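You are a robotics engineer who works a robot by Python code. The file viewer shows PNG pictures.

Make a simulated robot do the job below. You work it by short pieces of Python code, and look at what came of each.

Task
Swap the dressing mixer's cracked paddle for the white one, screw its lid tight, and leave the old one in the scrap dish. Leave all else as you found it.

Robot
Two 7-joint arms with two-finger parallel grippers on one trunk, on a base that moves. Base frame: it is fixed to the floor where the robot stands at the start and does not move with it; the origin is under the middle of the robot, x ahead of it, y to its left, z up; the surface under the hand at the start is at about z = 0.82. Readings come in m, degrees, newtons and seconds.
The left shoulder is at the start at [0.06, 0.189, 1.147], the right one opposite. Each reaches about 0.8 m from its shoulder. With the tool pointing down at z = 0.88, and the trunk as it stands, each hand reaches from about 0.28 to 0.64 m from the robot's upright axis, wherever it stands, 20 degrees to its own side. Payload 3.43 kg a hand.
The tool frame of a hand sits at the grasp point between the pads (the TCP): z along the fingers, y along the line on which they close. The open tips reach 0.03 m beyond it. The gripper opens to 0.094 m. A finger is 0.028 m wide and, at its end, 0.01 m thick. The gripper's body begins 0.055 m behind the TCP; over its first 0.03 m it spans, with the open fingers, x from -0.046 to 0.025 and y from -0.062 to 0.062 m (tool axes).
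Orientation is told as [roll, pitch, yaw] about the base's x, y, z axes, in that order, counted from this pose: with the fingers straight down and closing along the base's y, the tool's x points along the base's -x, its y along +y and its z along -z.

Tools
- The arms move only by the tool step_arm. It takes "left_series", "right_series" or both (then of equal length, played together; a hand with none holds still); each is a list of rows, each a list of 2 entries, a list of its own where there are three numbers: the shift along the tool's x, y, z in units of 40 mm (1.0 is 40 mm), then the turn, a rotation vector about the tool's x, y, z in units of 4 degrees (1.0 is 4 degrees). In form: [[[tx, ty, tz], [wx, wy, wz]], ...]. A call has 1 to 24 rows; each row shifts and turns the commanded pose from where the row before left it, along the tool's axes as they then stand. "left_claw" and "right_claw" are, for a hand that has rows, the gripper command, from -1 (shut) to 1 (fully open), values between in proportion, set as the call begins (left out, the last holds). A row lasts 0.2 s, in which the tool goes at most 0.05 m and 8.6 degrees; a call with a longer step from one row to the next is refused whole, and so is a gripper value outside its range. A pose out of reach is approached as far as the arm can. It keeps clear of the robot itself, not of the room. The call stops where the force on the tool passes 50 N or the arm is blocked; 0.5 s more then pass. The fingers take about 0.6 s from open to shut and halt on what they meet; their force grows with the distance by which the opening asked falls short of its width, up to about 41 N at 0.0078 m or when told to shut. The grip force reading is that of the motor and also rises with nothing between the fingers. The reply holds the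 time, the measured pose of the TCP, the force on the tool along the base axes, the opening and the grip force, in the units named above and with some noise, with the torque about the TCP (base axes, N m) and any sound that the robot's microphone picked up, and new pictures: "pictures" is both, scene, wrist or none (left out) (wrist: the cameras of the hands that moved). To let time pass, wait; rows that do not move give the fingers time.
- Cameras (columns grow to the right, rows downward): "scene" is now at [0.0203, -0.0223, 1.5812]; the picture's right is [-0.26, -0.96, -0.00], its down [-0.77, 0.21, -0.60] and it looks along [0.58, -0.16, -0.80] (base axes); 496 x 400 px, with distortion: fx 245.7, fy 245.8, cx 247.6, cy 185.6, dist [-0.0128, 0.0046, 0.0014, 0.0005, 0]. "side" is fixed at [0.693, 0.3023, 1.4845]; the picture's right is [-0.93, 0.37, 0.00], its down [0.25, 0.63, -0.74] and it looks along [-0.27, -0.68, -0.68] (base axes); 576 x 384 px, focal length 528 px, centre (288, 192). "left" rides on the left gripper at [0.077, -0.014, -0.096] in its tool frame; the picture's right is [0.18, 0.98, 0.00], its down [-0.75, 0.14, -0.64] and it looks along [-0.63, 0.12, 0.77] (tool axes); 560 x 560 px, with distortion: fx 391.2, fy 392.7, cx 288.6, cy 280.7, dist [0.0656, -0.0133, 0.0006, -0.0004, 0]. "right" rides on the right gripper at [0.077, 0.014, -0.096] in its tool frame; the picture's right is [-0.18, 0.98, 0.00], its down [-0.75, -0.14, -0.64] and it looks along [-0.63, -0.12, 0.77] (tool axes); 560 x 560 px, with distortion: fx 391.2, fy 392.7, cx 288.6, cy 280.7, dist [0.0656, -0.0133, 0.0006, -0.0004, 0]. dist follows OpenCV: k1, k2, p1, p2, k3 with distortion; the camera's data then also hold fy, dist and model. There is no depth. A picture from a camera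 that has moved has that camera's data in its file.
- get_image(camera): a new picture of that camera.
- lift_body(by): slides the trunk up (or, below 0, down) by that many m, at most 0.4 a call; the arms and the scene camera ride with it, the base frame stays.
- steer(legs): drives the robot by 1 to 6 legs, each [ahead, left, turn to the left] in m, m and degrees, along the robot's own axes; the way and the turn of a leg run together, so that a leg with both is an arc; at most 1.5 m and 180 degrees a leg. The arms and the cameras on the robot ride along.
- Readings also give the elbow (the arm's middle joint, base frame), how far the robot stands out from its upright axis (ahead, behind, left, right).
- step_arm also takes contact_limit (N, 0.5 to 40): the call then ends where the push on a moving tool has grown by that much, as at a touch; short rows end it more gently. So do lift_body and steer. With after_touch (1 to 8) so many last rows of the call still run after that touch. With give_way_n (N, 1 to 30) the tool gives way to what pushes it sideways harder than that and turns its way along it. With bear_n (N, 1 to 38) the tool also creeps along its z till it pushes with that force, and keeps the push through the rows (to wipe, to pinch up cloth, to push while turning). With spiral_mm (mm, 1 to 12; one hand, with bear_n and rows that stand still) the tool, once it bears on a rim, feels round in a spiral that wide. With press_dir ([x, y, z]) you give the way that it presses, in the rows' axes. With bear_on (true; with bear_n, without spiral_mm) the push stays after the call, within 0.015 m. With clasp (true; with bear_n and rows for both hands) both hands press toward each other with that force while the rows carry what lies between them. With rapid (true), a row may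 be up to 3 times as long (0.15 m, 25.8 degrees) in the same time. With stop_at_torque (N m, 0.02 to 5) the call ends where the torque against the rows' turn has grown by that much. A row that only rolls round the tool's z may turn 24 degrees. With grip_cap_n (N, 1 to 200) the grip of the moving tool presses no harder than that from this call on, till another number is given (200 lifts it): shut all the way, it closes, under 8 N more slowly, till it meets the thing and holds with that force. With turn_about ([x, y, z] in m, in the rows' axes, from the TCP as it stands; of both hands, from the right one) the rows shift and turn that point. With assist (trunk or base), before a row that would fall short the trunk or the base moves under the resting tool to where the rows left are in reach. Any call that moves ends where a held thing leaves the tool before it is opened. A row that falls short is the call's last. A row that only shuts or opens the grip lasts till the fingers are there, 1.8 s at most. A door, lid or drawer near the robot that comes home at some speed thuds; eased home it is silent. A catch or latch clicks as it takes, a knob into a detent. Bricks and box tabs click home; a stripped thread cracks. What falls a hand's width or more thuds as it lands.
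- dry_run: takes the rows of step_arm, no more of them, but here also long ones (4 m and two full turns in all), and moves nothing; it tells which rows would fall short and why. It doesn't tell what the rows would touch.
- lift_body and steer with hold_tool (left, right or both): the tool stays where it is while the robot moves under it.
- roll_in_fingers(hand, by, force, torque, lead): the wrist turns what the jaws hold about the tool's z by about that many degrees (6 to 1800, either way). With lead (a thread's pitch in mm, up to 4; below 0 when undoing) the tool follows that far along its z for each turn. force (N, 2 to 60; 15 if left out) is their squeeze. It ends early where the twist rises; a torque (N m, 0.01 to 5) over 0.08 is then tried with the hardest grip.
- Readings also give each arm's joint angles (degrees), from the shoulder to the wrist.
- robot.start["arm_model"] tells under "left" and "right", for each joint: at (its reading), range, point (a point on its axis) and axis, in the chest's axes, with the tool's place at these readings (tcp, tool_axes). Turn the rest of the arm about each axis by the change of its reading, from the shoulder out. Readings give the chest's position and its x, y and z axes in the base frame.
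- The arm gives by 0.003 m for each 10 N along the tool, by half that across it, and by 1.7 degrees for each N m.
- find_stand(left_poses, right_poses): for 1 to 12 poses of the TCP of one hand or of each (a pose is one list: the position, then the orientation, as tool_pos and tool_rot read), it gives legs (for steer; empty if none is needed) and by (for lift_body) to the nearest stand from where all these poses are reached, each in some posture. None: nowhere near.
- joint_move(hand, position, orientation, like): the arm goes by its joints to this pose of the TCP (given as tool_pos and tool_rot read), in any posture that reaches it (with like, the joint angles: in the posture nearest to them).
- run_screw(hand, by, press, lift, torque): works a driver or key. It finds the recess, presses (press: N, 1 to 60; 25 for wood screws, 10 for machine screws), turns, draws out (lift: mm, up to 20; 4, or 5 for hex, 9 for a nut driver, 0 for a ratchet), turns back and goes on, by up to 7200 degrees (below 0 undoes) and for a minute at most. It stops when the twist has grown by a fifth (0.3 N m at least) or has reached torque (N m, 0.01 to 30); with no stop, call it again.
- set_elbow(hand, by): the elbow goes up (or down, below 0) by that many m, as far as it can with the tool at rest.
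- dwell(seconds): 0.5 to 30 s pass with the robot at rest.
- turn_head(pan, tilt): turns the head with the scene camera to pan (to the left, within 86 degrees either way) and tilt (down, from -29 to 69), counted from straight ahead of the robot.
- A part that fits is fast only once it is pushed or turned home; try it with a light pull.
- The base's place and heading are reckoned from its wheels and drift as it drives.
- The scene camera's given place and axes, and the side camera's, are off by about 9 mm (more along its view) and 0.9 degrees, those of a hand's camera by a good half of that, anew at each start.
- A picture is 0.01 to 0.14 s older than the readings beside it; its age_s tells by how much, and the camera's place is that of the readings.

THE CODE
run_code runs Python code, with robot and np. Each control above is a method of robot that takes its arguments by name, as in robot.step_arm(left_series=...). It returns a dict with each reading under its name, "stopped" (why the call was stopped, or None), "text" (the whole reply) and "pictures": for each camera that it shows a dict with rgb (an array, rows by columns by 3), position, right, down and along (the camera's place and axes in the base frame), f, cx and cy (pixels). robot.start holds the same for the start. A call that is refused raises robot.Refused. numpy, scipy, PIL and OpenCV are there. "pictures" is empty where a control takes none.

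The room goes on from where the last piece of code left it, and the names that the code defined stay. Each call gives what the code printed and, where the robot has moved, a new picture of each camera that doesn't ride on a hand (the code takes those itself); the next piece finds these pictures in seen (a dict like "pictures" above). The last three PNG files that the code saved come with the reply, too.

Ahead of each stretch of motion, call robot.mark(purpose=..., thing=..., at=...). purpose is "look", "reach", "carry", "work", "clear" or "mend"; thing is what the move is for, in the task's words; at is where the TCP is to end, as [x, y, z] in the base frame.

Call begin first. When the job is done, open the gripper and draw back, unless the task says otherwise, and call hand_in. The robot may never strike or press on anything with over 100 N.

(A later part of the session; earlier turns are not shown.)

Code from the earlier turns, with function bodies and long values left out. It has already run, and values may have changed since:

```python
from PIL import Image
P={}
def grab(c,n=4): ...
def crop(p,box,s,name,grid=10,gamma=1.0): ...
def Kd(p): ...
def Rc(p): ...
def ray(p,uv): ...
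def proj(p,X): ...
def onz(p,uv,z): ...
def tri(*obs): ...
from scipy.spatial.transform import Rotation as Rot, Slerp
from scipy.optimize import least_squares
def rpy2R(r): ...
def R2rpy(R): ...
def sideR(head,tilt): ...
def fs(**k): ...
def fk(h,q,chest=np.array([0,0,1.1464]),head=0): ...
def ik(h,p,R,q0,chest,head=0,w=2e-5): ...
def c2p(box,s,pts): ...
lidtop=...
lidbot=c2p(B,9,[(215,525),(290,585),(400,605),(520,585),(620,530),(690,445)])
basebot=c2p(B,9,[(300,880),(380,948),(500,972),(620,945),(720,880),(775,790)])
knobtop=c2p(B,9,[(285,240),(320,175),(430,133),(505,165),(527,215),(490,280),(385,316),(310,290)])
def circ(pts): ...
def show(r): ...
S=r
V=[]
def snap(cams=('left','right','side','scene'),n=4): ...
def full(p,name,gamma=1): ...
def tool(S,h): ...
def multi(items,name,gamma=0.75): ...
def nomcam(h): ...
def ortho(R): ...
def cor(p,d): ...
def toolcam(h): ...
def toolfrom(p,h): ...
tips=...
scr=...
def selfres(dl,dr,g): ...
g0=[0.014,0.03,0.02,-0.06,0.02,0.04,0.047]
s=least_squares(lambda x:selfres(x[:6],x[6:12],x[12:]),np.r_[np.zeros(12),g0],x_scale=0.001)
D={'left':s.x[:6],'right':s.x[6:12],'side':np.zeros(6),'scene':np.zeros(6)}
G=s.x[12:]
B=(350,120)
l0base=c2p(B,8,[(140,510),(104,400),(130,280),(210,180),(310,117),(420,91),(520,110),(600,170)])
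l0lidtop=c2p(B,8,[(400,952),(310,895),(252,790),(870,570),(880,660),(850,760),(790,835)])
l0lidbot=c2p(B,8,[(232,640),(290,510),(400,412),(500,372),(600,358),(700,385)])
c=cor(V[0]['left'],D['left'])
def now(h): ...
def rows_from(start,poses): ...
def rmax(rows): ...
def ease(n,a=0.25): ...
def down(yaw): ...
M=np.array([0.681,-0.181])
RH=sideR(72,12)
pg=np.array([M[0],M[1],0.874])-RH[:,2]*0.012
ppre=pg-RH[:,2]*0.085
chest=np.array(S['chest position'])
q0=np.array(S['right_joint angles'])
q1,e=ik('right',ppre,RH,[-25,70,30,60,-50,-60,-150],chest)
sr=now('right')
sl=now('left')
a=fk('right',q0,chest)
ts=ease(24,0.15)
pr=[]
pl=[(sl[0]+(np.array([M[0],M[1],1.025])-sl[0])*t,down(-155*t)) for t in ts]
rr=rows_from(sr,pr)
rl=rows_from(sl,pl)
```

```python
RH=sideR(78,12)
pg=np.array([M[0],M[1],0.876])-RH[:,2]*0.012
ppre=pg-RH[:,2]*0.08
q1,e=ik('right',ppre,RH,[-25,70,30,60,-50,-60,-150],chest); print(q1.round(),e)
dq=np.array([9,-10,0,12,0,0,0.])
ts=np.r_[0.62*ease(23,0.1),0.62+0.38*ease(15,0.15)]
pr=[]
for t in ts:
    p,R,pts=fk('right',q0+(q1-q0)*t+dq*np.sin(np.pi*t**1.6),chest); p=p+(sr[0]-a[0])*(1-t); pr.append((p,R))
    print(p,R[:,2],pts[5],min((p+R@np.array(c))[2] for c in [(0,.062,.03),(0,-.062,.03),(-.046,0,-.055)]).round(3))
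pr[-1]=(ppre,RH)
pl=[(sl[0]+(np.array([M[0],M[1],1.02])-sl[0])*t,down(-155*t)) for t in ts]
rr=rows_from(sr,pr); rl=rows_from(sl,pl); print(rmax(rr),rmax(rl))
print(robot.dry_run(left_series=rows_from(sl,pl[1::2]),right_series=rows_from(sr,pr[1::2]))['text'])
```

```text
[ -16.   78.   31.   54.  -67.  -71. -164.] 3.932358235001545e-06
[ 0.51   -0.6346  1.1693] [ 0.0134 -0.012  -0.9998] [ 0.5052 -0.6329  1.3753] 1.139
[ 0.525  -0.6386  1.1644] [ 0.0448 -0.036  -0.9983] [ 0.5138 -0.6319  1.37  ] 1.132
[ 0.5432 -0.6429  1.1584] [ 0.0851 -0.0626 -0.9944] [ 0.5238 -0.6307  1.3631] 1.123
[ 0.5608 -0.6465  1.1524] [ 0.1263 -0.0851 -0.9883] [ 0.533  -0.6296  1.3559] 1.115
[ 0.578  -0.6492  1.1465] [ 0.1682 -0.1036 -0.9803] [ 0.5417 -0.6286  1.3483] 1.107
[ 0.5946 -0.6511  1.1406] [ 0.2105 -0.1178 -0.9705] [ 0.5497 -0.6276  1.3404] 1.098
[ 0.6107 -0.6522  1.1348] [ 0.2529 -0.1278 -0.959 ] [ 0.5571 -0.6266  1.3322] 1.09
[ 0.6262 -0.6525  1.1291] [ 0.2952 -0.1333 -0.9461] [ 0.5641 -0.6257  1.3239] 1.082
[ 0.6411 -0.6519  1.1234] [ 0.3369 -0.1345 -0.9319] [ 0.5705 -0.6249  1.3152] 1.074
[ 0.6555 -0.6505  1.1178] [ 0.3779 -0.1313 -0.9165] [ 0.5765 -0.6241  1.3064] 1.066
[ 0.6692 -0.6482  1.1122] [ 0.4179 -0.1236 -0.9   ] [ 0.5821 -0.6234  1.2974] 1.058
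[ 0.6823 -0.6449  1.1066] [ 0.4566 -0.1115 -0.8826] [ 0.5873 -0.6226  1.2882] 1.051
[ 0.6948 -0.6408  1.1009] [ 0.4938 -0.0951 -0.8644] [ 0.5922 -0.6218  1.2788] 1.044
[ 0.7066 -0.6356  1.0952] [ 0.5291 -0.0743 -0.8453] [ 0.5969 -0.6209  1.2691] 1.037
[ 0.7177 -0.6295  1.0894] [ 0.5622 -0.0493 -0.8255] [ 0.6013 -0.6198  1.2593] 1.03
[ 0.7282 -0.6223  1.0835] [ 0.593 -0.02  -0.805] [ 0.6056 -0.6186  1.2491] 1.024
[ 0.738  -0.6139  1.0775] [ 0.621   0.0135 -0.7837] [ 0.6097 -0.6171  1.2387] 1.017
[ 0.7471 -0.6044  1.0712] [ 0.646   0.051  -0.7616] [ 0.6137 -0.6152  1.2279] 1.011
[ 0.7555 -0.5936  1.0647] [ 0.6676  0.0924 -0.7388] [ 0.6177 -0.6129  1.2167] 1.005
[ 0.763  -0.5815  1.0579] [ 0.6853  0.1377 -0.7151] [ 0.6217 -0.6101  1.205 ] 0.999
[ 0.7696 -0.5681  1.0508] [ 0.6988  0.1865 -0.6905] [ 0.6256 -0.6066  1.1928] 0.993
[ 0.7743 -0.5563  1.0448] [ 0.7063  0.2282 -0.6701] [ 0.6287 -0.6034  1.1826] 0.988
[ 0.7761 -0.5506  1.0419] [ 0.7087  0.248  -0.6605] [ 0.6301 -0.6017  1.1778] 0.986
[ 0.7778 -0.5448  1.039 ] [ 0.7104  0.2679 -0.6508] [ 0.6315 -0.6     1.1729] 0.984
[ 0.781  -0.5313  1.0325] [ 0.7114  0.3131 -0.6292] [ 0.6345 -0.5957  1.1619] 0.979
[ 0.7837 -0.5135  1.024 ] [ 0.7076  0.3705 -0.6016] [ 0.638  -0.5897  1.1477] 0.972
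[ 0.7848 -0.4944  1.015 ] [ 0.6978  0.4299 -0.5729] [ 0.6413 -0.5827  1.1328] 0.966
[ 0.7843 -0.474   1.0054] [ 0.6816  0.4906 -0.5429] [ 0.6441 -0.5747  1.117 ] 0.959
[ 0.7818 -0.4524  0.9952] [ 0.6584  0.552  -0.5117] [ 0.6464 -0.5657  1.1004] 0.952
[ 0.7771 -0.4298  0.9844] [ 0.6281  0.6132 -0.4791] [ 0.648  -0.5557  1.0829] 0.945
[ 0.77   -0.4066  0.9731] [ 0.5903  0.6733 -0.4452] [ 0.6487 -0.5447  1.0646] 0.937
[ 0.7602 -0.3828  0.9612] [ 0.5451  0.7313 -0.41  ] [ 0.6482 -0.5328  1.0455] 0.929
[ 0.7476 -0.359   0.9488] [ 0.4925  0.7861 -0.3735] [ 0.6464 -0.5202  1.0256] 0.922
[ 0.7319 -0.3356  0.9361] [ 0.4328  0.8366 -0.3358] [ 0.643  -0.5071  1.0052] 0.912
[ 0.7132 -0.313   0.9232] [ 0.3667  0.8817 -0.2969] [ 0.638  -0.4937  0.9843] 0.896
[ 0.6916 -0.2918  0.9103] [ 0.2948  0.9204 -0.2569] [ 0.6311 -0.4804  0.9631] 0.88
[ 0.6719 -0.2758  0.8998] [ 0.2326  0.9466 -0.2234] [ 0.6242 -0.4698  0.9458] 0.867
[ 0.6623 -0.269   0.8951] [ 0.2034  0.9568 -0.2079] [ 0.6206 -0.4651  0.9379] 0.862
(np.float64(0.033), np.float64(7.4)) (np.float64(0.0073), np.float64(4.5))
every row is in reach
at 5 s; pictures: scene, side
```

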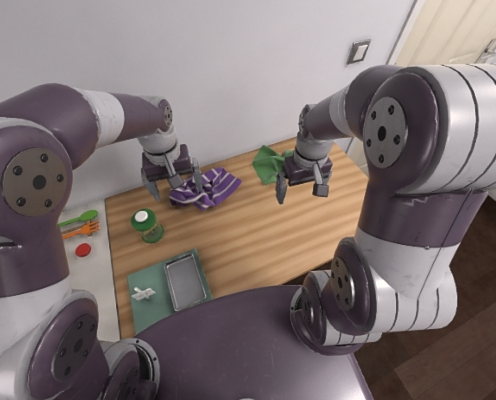

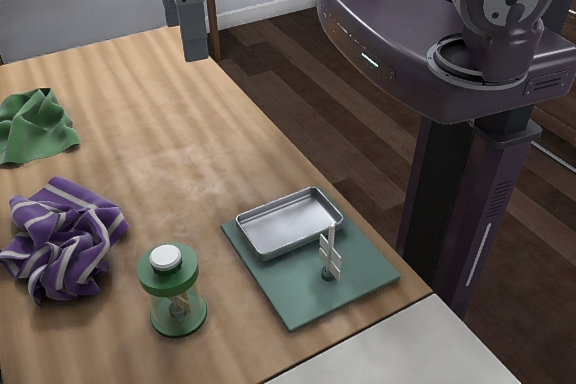

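```python
def bez(pts,t):
    pts=[np.array(p,float) for p in pts]
    while len(pts)>1: pts=[a*(1-t)+b*t for a,b in zip(pts[:-1],pts[1:])]
    return pts[0]
ts=np.r_[0.66*ease(22,0.1),0.66+0.34*ease(13,0.15)]
pr=[];qs=[]
for t in ts:
    ql=q0+(q1-q0)*t; tgt=bez([sr[0],[0.63,-0.46,1.02],ppre],t)
    s=least_squares(lambda x:np.r_[fk('right',np.r_[x,ql[4:]],chest)[0]-tgt,1e-4*(x-ql[:4])*[0.1,0.1,1,0.1]],ql[:4])
    q=np.r_[s.x,ql[4:]]; p,R,pts=fk('right',q,chest); pr.append((tgt,R))
    print(tgt,q.round(),pts[5],min((p+R@np.array(c))[2] for c in [(0,.062,.03),(0,-.062,.03),(-.046,0,-.055)]).round(3))
pr[-1]=(ppre,RH)
pl=[(sl[0]+(np.array([M[0],M[1],1.02])-sl[0])*t,down(-155*t)) for t in ts]
rr=rows_from(sr,pr); rl=rows_from(sl,pl); print(rmax(rr),rmax(rl))
print(robot.dry_run(left_series=rows_from(sl,pl[0::2]),right_series=rows_from(sr,pr[0::2]))['text'])
print(robot.dry_run(left_series=rl[:22],right_series=rr[:22])['text'])
```

```text
[ 0.506  -0.6285  1.1679] [ 11.  -1.  14. 123.  -1.  44. -14.] [ 0.5048 -0.6262  1.3729] 1.137
[ 0.5127 -0.6192  1.1598] [  8.  -0.  15. 123.  -3.  41. -18.] [ 0.5073 -0.6122  1.3646] 1.127
[ 0.5206 -0.6079  1.1501] [  5.   1.  15. 124.  -5.  37. -23.] [ 0.5094 -0.5967  1.3545] 1.116
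[ 0.5283 -0.5967  1.1404] [  2.   2.  16. 124.  -7.  33. -28.] [ 0.5109 -0.5826  1.3442] 1.104
[ 0.5357 -0.5854  1.1308] [ -1.   3.  16. 125.  -9.  29. -33.] [ 0.5119 -0.5698  1.3338] 1.093
[ 0.543  -0.574   1.1213] [ -3.   5.  17. 125. -11.  26. -38.] [ 0.5126 -0.5583  1.3234] 1.082
[ 0.5501 -0.5626  1.1118] [ -5.   6.  18. 125. -13.  22. -43.] [ 0.5132 -0.5482  1.3129] 1.07
[ 0.557  -0.5512  1.1024] [ -7.   8.  18. 125. -16.  18. -48.] [ 0.5138 -0.5392  1.3024] 1.06
[ 0.5637 -0.5398  1.093 ] [ -9.  10.  19. 124. -18.  14. -53.] [ 0.5144 -0.5314  1.2918] 1.049
[ 0.5702 -0.5283  1.0837] [-10.  12.  19. 124. -20.  11. -58.] [ 0.5153 -0.5246  1.2812] 1.038
[ 0.5765 -0.5167  1.0744] [-11.  13.  20. 124. -22.   7. -63.] [ 0.5165 -0.5188  1.2705] 1.028
[ 0.5826 -0.5051  1.0652] [-12.  15.  20. 123. -24.   3. -67.] [ 0.5179 -0.5138  1.2596] 1.017
[ 0.5885 -0.4935  1.0561] [-13.  17.  21. 122. -26.  -1. -72.] [ 0.5197 -0.5097  1.2486] 1.007
[ 0.5942 -0.4819  1.047 ] [-13.  19.  21. 121. -28.  -4. -77.] [ 0.5219 -0.5062  1.2373] 0.996
[ 0.5997 -0.4702  1.038 ] [-14.  22.  22. 120. -31.  -8. -82.] [ 0.5244 -0.5033  1.2258] 0.986
[ 0.605  -0.4585  1.029 ] [-14.  24.  23. 119. -33. -12. -87.] [ 0.5274 -0.5009  1.2139] 0.976
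[ 0.6101 -0.4467  1.0201] [-14.  26.  23. 117. -35. -16. -92.] [ 0.5306 -0.4989  1.2017] 0.966
[ 0.615  -0.4349  1.0112] [-14.  29.  24. 116. -37. -19. -97.] [ 0.5343 -0.4973  1.189 ] 0.957
[ 0.6197 -0.4231  1.0024] [ -14.   31.   24.  114.  -39.  -23. -102.] [ 0.5382 -0.496   1.1758] 0.947
[ 0.6242 -0.4112  0.9936] [ -14.   34.   25.  112.  -41.  -27. -107.] [ 0.5425 -0.4949  1.162 ] 0.938
[ 0.6278 -0.4013  0.9864] [ -14.   36.   25.  110.  -43.  -30. -111.] [ 0.5463 -0.494   1.1501] 0.931
[ 0.6294 -0.3968  0.9831] [ -14.   37.   26.  109.  -44.  -31. -113.] [ 0.5481 -0.4936  1.1445] 0.927
[ 0.6309 -0.3924  0.98  ] [ -14.   38.   26.  108.  -45.  -33. -114.] [ 0.5499 -0.4933  1.139 ] 0.924
[ 0.6342 -0.3825  0.9728] [ -14.   40.   26.  106.  -47.  -36. -119.] [ 0.5541 -0.4924  1.1262] 0.918
[ 0.6377 -0.3716  0.9651] [ -14.   43.   27.  103.  -48.  -39. -123.] [ 0.5589 -0.4914  1.1116] 0.911
[ 0.641  -0.3607  0.9574] [ -14.   46.   27.  100.  -50.  -43. -127.] [ 0.5639 -0.4903  1.0963] 0.905
[ 0.6442 -0.3498  0.9497] [ -14.   49.   28.   97.  -52.  -46. -132.] [ 0.5692 -0.489   1.0803] 0.899
[ 0.6471 -0.3389  0.9421] [ -14.   52.   28.   93.  -54.  -49. -136.] [ 0.5748 -0.4874  1.0636] 0.895
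[ 0.65   -0.3279  0.9346] [ -14.   55.   29.   89.  -56.  -53. -141.] [ 0.5807 -0.4854  1.0461] 0.891
[ 0.6526 -0.3169  0.9271] [ -14.   59.   29.   84.  -58.  -56. -145.] [ 0.5869 -0.483   1.0277] 0.888
[ 0.6551 -0.3059  0.9196] [ -15.   62.   30.   79.  -60.  -60. -150.] [ 0.5936 -0.4801  1.0085] 0.886
[ 0.6575 -0.2949  0.9122] [ -15.   66.   30.   73.  -62.  -63. -154.] [ 0.6009 -0.4765  0.9885] 0.885
[ 0.6597 -0.2838  0.9048] [ -15.   71.   31.   66.  -64.  -66. -158.] [ 0.6088 -0.4722  0.9674] 0.878
[ 0.6615 -0.2736  0.8981] [ -15.   75.   31.   58.  -66.  -69. -163.] [ 0.6168 -0.4675  0.9472] 0.867
[ 0.6623 -0.269   0.8951] [ -16.   78.   31.   54.  -67.  -71. -164.] [ 0.6206 -0.4651  0.9379] 0.862
(np.float64(0.0168), np.float64(10.1)) (np.float64(0.0082), np.float64(5.0))
every row is in reach
every row is in reach
at 5 s; pictures: scene, side
```

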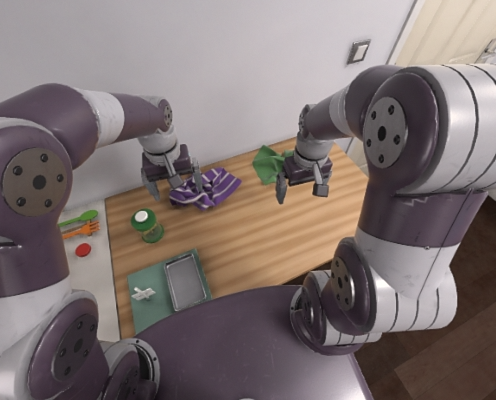

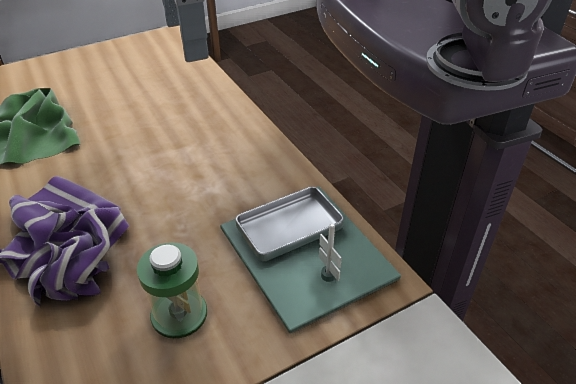

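```python
def rpose(t):
    ql=q0+(q1-q0)*t; tgt=bez([sr[0],[0.63,-0.46,1.02],ppre],t)
    s=least_squares(lambda x:np.r_[fk('right',np.r_[x,ql[4:]],chest)[0]-tgt,1e-4*(x-ql[:4])*[0.1,0.1,1,0.1]],ql[:4])
    return tgt,fk('right',np.r_[s.x,ql[4:]],chest)[1]
def lpose(t): return sl[0]+(np.array([M[0],M[1],1.02])-sl[0])*t,down(-155*t)
td=np.linspace(0,1,61); Rd=[rpose(t)[1] for t in td]
cum=np.r_[0,np.cumsum([np.degrees(Rot.from_matrix(a.T@b).magnitude()) for a,b in zip(Rd[:-1],Rd[1:])])]; print(cum[-1])
ts=np.interp(np.r_[175*ease(24,0.08),175+(cum[-1]-175)*ease(13,0.15)],cum,td)
pr=[rpose(t) for t in ts]; pr[-1]=(ppre,RH); pl=[lpose(t) for t in ts]
rr=rows_from(sr,pr); rl=rows_from(sl,pl); print(rmax(rr),rmax(rl),ts[23])
robot.mark(purpose='reach',thing="dressing mixer's jar and lid",at=pg.tolist())
S=robot.step_arm(left_series=rl[:24],right_series=rr[:24],left_claw=1,right_claw=1); show(S)
print(pr[23][0],R2rpy(pr[23][1]),pl[23][0])
v=snap(); full(v['left'],'c1.png');full(v['right'],'c2.png')
```

```text
260.8888265785947
(np.float64(0.0161), np.float64(7.7)) (np.float64(0.0085), np.float64(5.2)) 0.6615964360119445
stopped: None
  t 11.6
  left_tool_pos [0.6463, -0.2333, 1.0773]
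  left_tool_rot [-0.1, 0.0, -102.3]
  left_ft_force [0.7, 0.0, 0.1]
  left_moment [0.01, -0.02, -0.02]
  left_opening 0.0939
  left_grasp_force 0.1
  left_joint angles [-5.3, 29.5, 13.9, 95.8, -0.1, 40.8, -96.9]
  left_elbow [0.4411, -0.2147, 1.4678]
  right_tool_pos [0.6274, -0.3956, 0.9829]
  right_tool_rot [-33.5, 19.8, 166.9]
  right_ft_force [0.2, 0.1, 0.1]
  right_moment [0.03, 0.02, 0.01]
  right_opening 0.0938
  right_grasp_force 0.1
  right_joint angles [-14.3, 27.8, 40.6, 100.0, -46.7, -29.5, -109.6]
  right_elbow [0.4583, -0.5139, 1.4065]
  left joints allow a turn about the tool's z of [70.0, -270.0]
  right joints allow a turn about the tool's z of [290.0, -110.0]
  trunk travel left (down, up) [-0.809, 0.181]
  robot x, y, heading [0.1726, -0.3831, 0.0]
  chest position [0.1735, -0.3841, 1.2364]
[ 0.6296 -0.3962  0.9827] [-33.516   19.5959 167.0049] [ 0.6484 -0.235   1.0775]
view 1
at 12 s; pictures: scene, side, c1.png, c2.png
```

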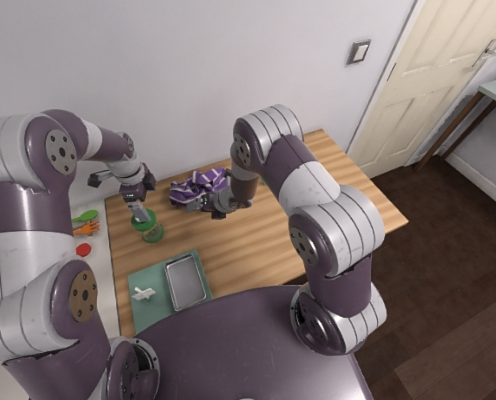

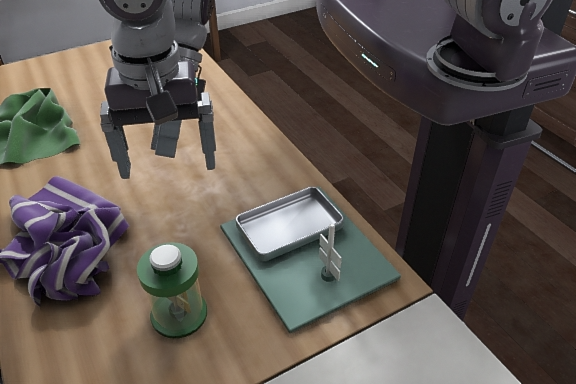

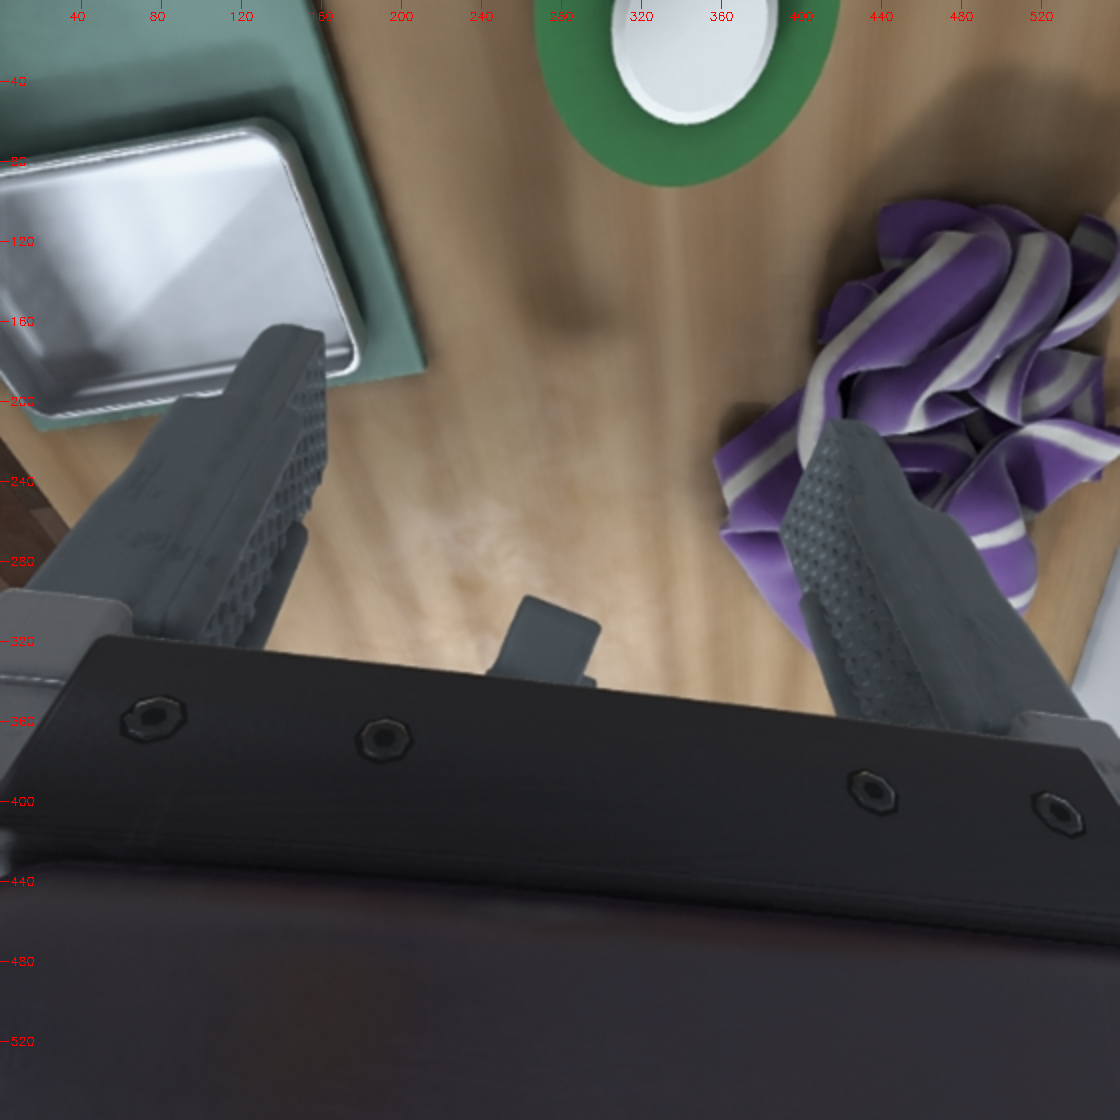

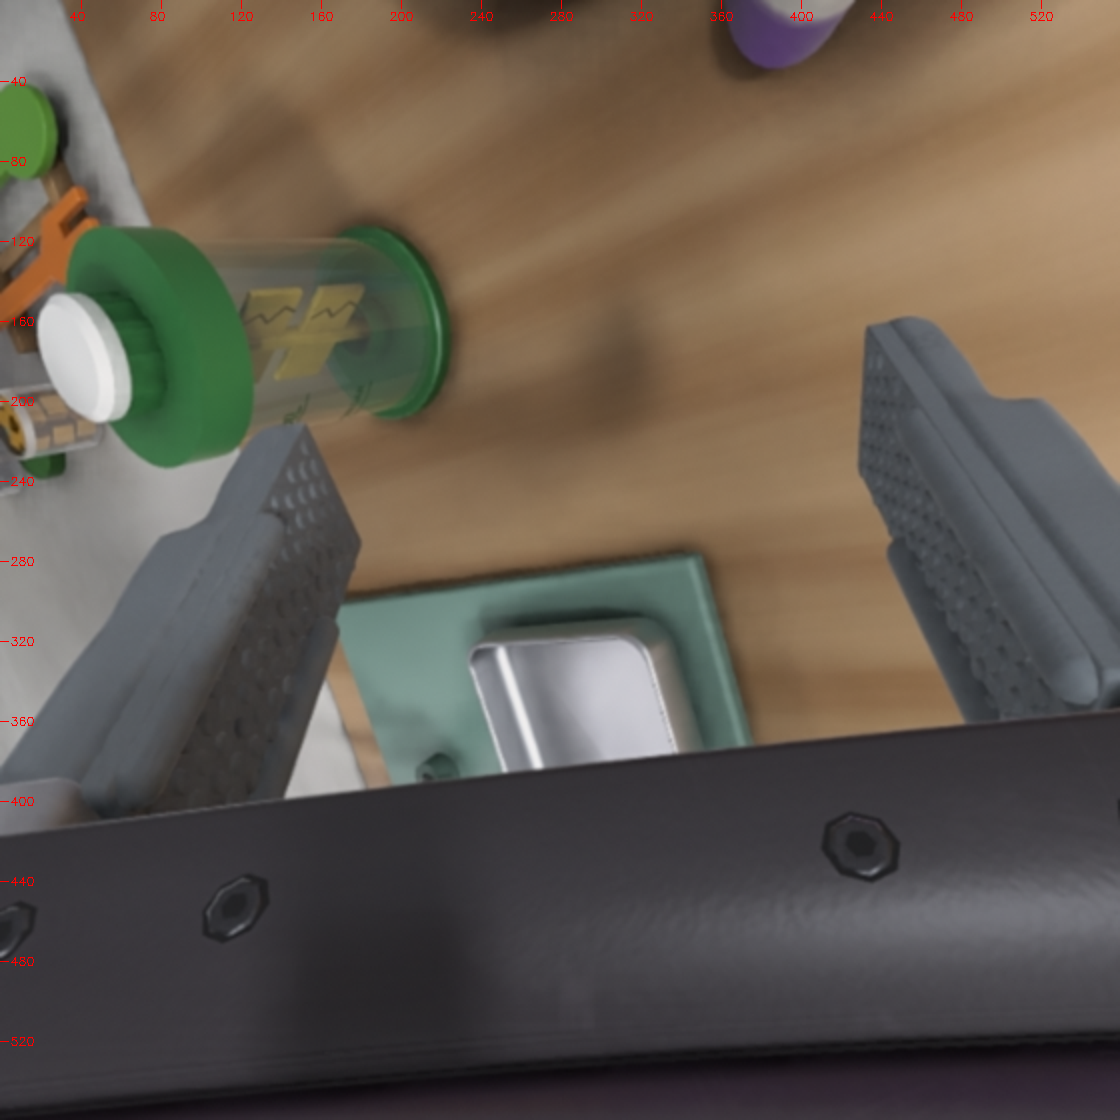

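```python
print(tri((cor(V[1]['left'],D['left']),(346,14)),(cor(V[1]['right'],D['right']),(36,177))))
S=robot.step_arm(left_series=rl[24:],right_series=rr[24:]); show(S)
print(now('left')[0],now('right')[0],ppre)
v=snap(); full(v['left'],'c1.png');full(v['right'],'c2.png');crop(V[1]['right'],(10,100,240,245),5,'c3.png')
```

```text
(array([ 0.6777, -0.18  ,  0.9492]), [array([ 3.4, -0. ]), array([1.3, 2.6])])
stopped: None
  t 14.8
  left_tool_pos [0.6797, -0.1791, 1.0213]
  left_tool_rot [0.1, -0.3, -154.9]
  left_ft_force [0.3, 0.3, 0.3]
  left_moment [0.0, 0.05, -0.01]
  left_opening 0.0939
  left_grasp_force 0.0
  left_joint angles [2.1, 40.3, 14.9, 86.9, 0.3, 38.0, -157.3]
  left_elbow [0.4831, -0.1872, 1.4168]
  right_tool_pos [0.6598, -0.2683, 0.8947]
  right_tool_rot [1.1, 77.6, -101.0]
  right_ft_force [0.4, 0.0, 0.3]
  right_moment [0.01, 0.0, -0.01]
  right_opening 0.0938
  right_grasp_force 0.0
  right_joint angles [-15.7, 73.1, 40.7, 48.0, -67.0, -69.8, -163.3]
  right_elbow [0.5016, -0.501, 1.1873]
  left joints allow a turn about the tool's z of [10.0, -330.0]
  right joints allow a turn about the tool's z of [340.0, -10.0]
  trunk travel left (down, up) [-0.809, 0.181]
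  robot x, y, heading [0.1726, -0.3831, 0.0]
  chest position [0.1741, -0.3836, 1.236]
[ 0.679  -0.1789  1.0215] [ 0.661  -0.269   0.8956] [ 0.6623 -0.269   0.8951]
view 2
at 15 s; pictures: scene, side, c1.png, c2.png, c3.png
```

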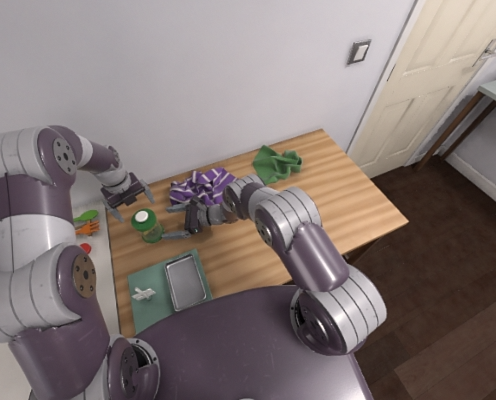

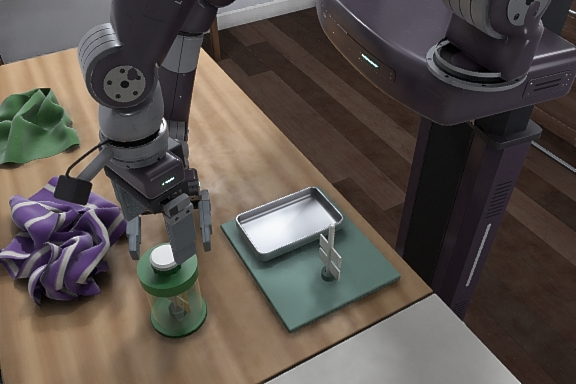

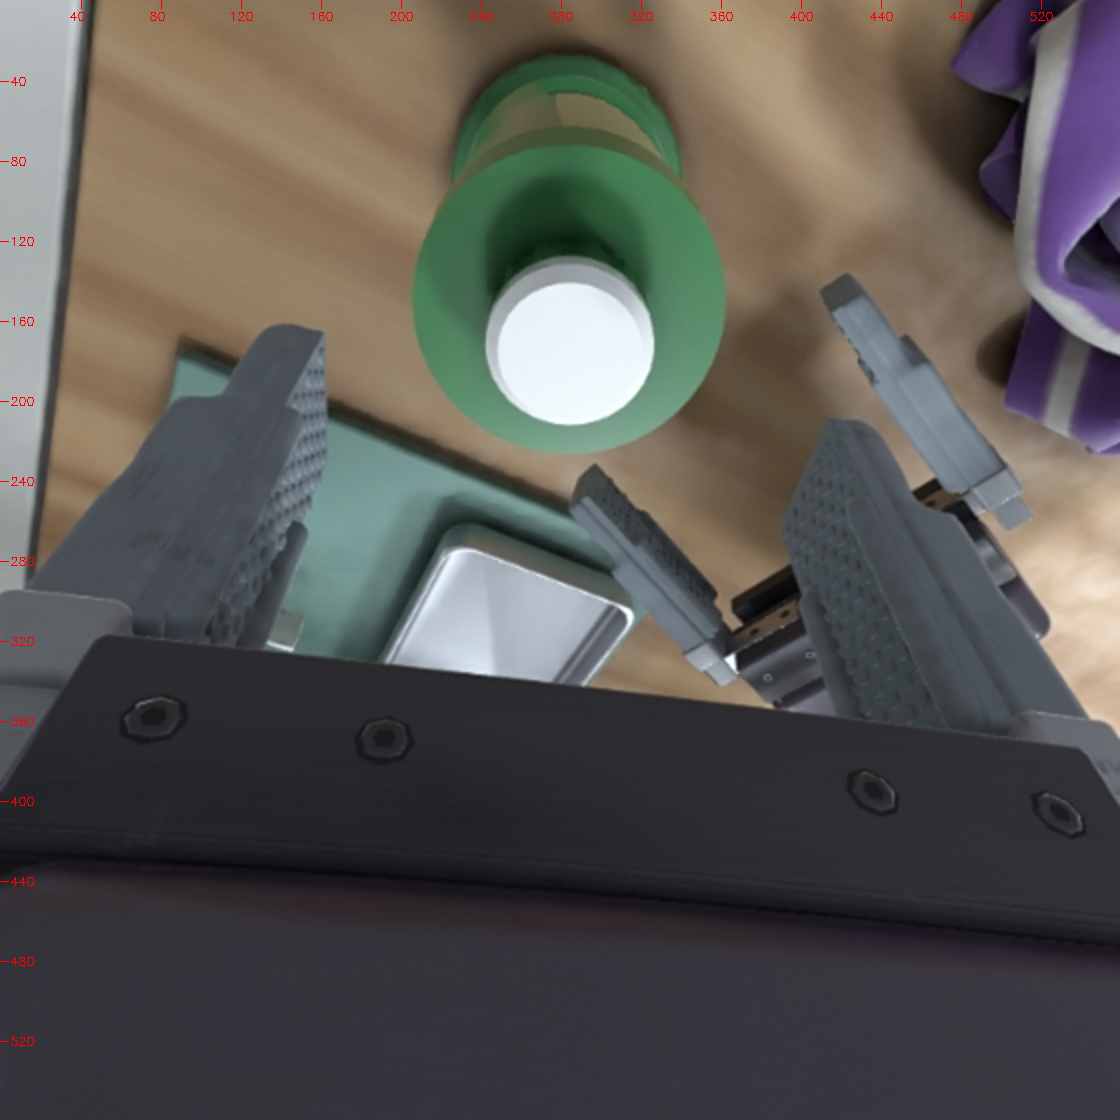

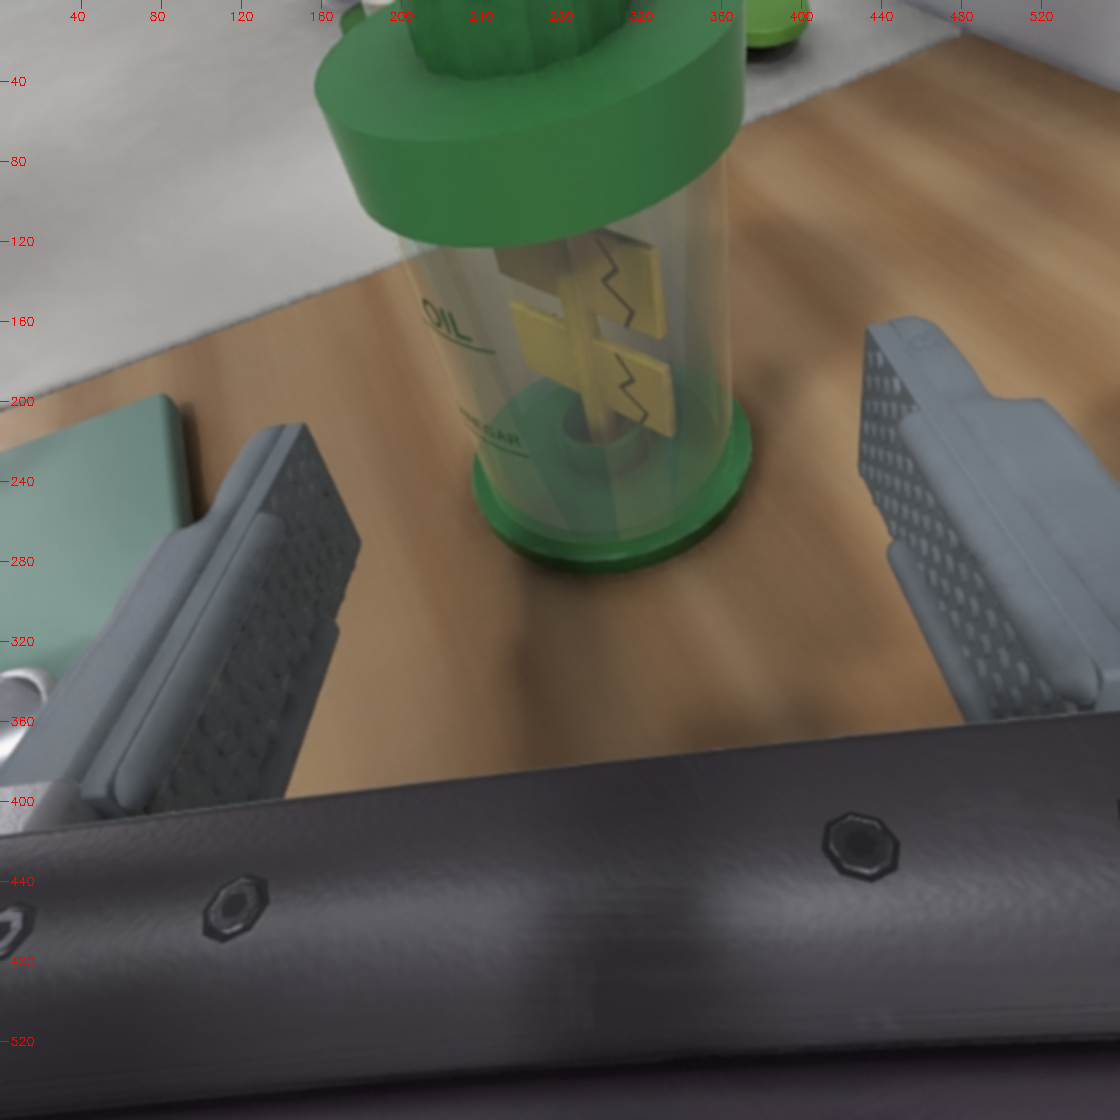

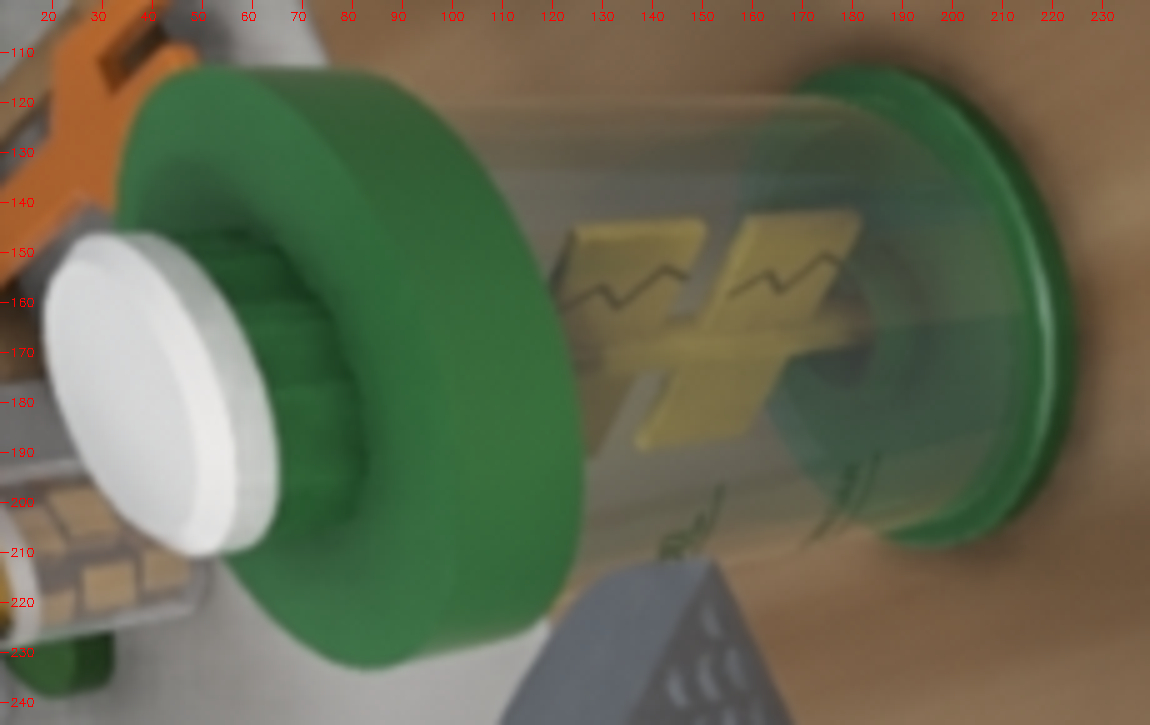

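```python
F=lambda pts:c2p((0,0),2,pts)
def refine(p,pts,rad=2.5):
    # snap points of an arc to the nearest strong colour edge along the arc normal
    from scipy.ndimage import map_coordinates,gaussian_filter
    im=gaussian_filter(p['rgb'].astype(float),(0.6,0.6,0)); pts=np.array(pts,float); out=[]
    c0,_=circ(pts)
    for i,u in enumerate(pts):
        n=u-c0; n/=np.linalg.norm(n); s=np.arange(-rad,rad+.01,0.1)
        pr=np.array([map_coordinates(im[...,k],[u[1]+s*n[1],u[0]+s*n[0]],order=3,mode='nearest') for k in range(3)])
        g=np.linalg.norm(np.gradient(pr,axis=1),axis=0); j=g.argmax()
        out.append(tuple(u+n*s[j]) if 0<j<len(s)-1 else tuple(u))
    return out
R1=lambda pts:c2p((10,100),5,pts)
CO=[('left',0,'base',l0base),('left',0,'lt',l0lidtop),('left',0,'lb',l0lidbot),
('left',1,'lt',F([(534,20),(545,90),(580,148),(630,179),(680,186),(740,168),(800,108),(832,40)])),
('left',2,'lt',F([(412,295),(430,225),(490,163),(570,144),(650,166),(708,228),(725,300),(703,377),(640,436),(570,453),(495,434),(433,375)])),
('left',2,'base',F([(454,160),(470,110),(510,70),(566,54),(625,70),(665,112),(679,160)])),
('left',2,'kt',F([(499,350),(520,302),(570,281),(622,302),(642,350),(620,404),(570,424),(520,404)])),
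('right',2,'lt',F([(350,29),(325,55),(316,90),(350,129),(430,140),(520,130),(620,98),(700,50)])),
('right',2,'lb',F([(375,220),(420,241),(490,247),(570,235),(650,206),(715,165)])),
('right',2,'base',F([(490,530),(530,562),(590,575),(650,565),(705,535),(740,495)])),
('right',1,'lt',R1([(117,195),(130,125),(175,76),(240,590),(300,648),(365,670)])),
('right',1,'lb',R1([(410,90),(480,165),(545,290),(578,400),(584,500),(565,592)])),
('right',1,'base',R1([(930,82),(1000,150),(1055,250),(1076,350),(1060,450),(1010,517)])),
('side',0,'lt',lidtop),('side',0,'lb',lidbot),('side',0,'base',basebot),('side',0,'kt',knobtop)]
CO=[(h,i,n,refine(V[i][h],pts,2) if n!='base' and h!='side' else pts) for h,i,n,pts in CO]
PO={'m1':[('left',0,(299.5,44)),('left',1,(212.5,183.5)),('right',1,(349,277.5)),('side',0,(220,225))],
    'm2':[('left',0,(530.5,52)),('left',2,(89,174)),('right',2,(82,196.5)),('side',0,(289.5,329.5))]}
def res(x):
    d={'left':x[:6],'right':x[6:12],'side':x[12:18]}; out=selfres(d['left'],d['right'],x[18:25])
    out+=list(d['side'][:3]/0.012)+list(d['side'][3:]/np.radians(0.9))
    cx,cy,zb,rb,zlb,zlt,rl_,zk,rk=x[25:34]; geo={'base':(zb,rb),'lb':(zlb,rl_),'lt':(zlt,rl_),'kt':(zk,rk)}
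    for h,i,n,pts in CO:
        c=cor(V[i][h],d[h]); z,r=geo[n]
        for uv in pts:
            X=onz(c,uv,z); dd=np.linalg.norm(X-c['position'])
            out.append((np.hypot(X[0]-cx,X[1]-cy)-r)/(dd/c['f']*1.2+0.0002))
    for k,(nm,obs) in enumerate(PO.items()):
        for h,i,uv in obs: out+=list((proj(cor(V[i][h],d[h]),x[34+3*k:37+3*k])-uv)/1.2)
    return np.array(out)
x0=np.r_[D['left'],D['right'],np.zeros(6),G,0.68,-0.18,0.822,0.041,0.913,0.934,0.039,0.955,0.017,0.57,-0.31,0.828,0.54,-0.09,0.828]
s=least_squares(res,x0,x_scale=0.001,loss='soft_l1'); X=s.x
for k in range(3): print(X[6*k:6*k+3],np.degrees(X[6*k+3:6*k+6]))
print(X[18:25]);print(X[25:34]);print(X[34:]); print(s.fun.round(1))
```

```text
[-0.002   0.0043 -0.007 ] [0.5071 0.9297 0.3884]
[-0.0011 -0.      0.0069] [ 0.1222 -0.1845 -0.2273]
[-0.0037  0.0015  0.0093] [-0.2473  0.0926  0.2767]
[ 0.0135  0.0293  0.0229 -0.0631  0.0217  0.0394  0.0472]
[ 0.6781 -0.1788  0.8229  0.0411  0.915   0.9328  0.0392  0.9537  0.0171]
[ 0.5733 -0.3242  0.8241  0.5403 -0.0883  0.8278]
[ 0.4 -0.3 -0.2  0.3  0.   0.2 -0.3  0.4 -0.1  0.  -0.3 -0.2  0.2  0.  -0.1 -0.  -0.7  1.4 -1.   1.3  2.3  1.   0.2 -0.5  0.5  0.   0.4  0.3  0.  -2.6  0.
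 -0.3 -0.3  0.4 -0.4 -0.   1.   0.3 -0.5 -0.6 -0.5 -1.4  0.8 -0.3  0.1  0.8 -0.3  0.1  0.3 -0.3 -0.   0.2 -0.2 -0.2 -0.  -0.   0.   0.3  0.3  0.2 -0.2  0.
  0.3  0.3 -0.1 -0.2 -0.5 -0.5 -0.3 -0.4  1.6  1.3  0.9  0.4 -0.1 -0.6 -1.  -1.  -0.   0.2  0.  -0.1  0.2  0.3  0.3  0.3  0.1 -0.1 -0.1 -0.  -0.5  0.2  0.3
  0.5  0.9  0.9 -0.1 -0.4 -0.1  0.  -0.1 -0.3  0.2  0.9  0.   0.4 -0.5 -0.4 -0.4  0.1  0.4  0.3 -1.5 -0.5 -0.3 -0.1  0.  -0.1  0.  -0.5  0.1  0.5  0.  -0.7
 -0.6 -0.1 -0.1  0.  -0.2 -0.2 -0.1  0.1  0.4  0.7  0.3  0.2  0.1 -0.6 -1.2 -0.1  0.8  0.3 -0.8  0.4 -0.2 -0.3  0.5  0.5  0.2 -0.2  0.2  0.3 -0.1 -0.2  0.
 -0.3 -0.3 -0.2  0.1 -0.1 -0.1 -0.1 -0.2  0.5  0.4  0.3  0.2  0.2 -0.2  0.  -0.3 -0.2 -0.4  0.1  0.3  0.3  0.1 -0.1 -1.3  1.1  0.3 -0.4  0.  -0.1  0.4  0.
  0.2 -0.4  3.   0.7  0.1 -0.   0.3]
at 15 s; pictures: none, as the robot has not moved
```

```python
D.update(left=X[:6],right=X[6:12],side=X[12:18]); M=X[25:27].copy()
def line(start,p,R,n,a=0.25):
    sp=Slerp([0,1],Rot.from_matrix([start[1],R])); return [(start[0]+(np.array(p)-start[0])*t,sp(min(t,1)).as_matrix()) for t in ease(n,a)]
sr=now('right'); sl=now('left')
pg=np.array([M[0],M[1],0.869])-RH[:,2]*0.015
rr=rows_from(sr,line(sr,pg,RH,8)); rl=rows_from(sl,line(sl,[M[0],M[1],0.947],down(-160),8))
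S=robot.step_arm(left_series=rl,right_series=rr); show(S)
Z=[[0,0,0],[0,0,0]]
if not S['stopped']:
    v=snap()
    S=robot.step_arm(right_series=[Z],right_claw=-1); show(S)
print(now('left')[0],now('right')[0],pg)
v=snap(); full(v['left'],'c1.png');full(v['right'],'c2.png');crop(v['scene'],(80,170,240,270),6,'c3.png')
```

```text
stopped: None
  t 17.2
  left_tool_pos [0.6781, -0.1796, 0.9457]
  left_tool_rot [-0.1, -0.1, -160.0]
  left_ft_force [-0.3, 0.1, 0.0]
  left_moment [-0.03, -0.01, 0.0]
  left_opening 0.0939
  left_grasp_force 0.0
  left_joint angles [2.0, 49.2, 18.1, 82.7, -0.1, 29.9, -161.9]
  left_elbow [0.5109, -0.1867, 1.3683]
  right_tool_pos [0.6752, -0.1922, 0.8708]
  right_tool_rot [-0.5, 77.9, -102.3]
  right_ft_force [0.1, 0.1, 0.2]
  right_moment [0.01, 0.02, 0.02]
  right_opening 0.0938
  right_grasp_force 0.0
  right_joint angles [-24.6, 88.1, 29.2, 34.9, -62.0, -63.0, -155.2]
  right_elbow [0.4881, -0.4568, 1.1382]
  left joints allow a turn about the tool's z of [10.0, -330.0]
  right joints allow a turn about the tool's z of [330.0, -20.0]
  trunk travel left (down, up) [-0.809, 0.181]
  robot x, y, heading [0.1726, -0.3831, 0.0]
  chest position [0.1743, -0.3835, 1.236]
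view 3
stopped: None
  t 18.1
  left_tool_pos [0.6782, -0.1795, 0.9457]
  left_tool_rot [0.0, -0.1, -160.0]
  left_ft_force [-0.7, 0.2, 0.6]
  left_mean force [-0.29, -0.02, 0.13]
  left_moment [-0.01, 0.0, 0.01]
  left_opening 0.0939
  left_grasp_force 0.1
  left_joint angles [2.0, 49.2, 18.1, 82.7, -0.1, 29.9, -161.9]
  left_elbow [0.5109, -0.1867, 1.3683]
  right_tool_pos [0.6751, -0.1937, 0.8724]
  right_tool_rot [-0.5, 78.1, -102.4]
  right_ft_force [0.7, 0.5, 0.8]
  right_mean force [0.43, -0.15, 0.47]
  right_moment [-0.11, 0.03, -0.02]
  right_opening 0.0717
  right_grasp_force 40.9
  right_joint angles [-24.6, 87.8, 29.4, 35.1, -61.9, -63.0, -155.2]
  right_elbow [0.491, -0.4547, 1.1394]
  right joints allow a turn about the tool's z of [330.0, -20.0]
  trunk travel left (down, up) [-0.809, 0.181]
  robot x, y, heading [0.1726, -0.3831, 0.0]
  chest position [0.1743, -0.3833, 1.236]
[ 0.6779 -0.1791  0.9463] [ 0.6759 -0.1943  0.8725] [ 0.6751 -0.1932  0.8721]
view 4
at 18 s; pictures: scene, side, c1.png, c2.png, c3.png
```

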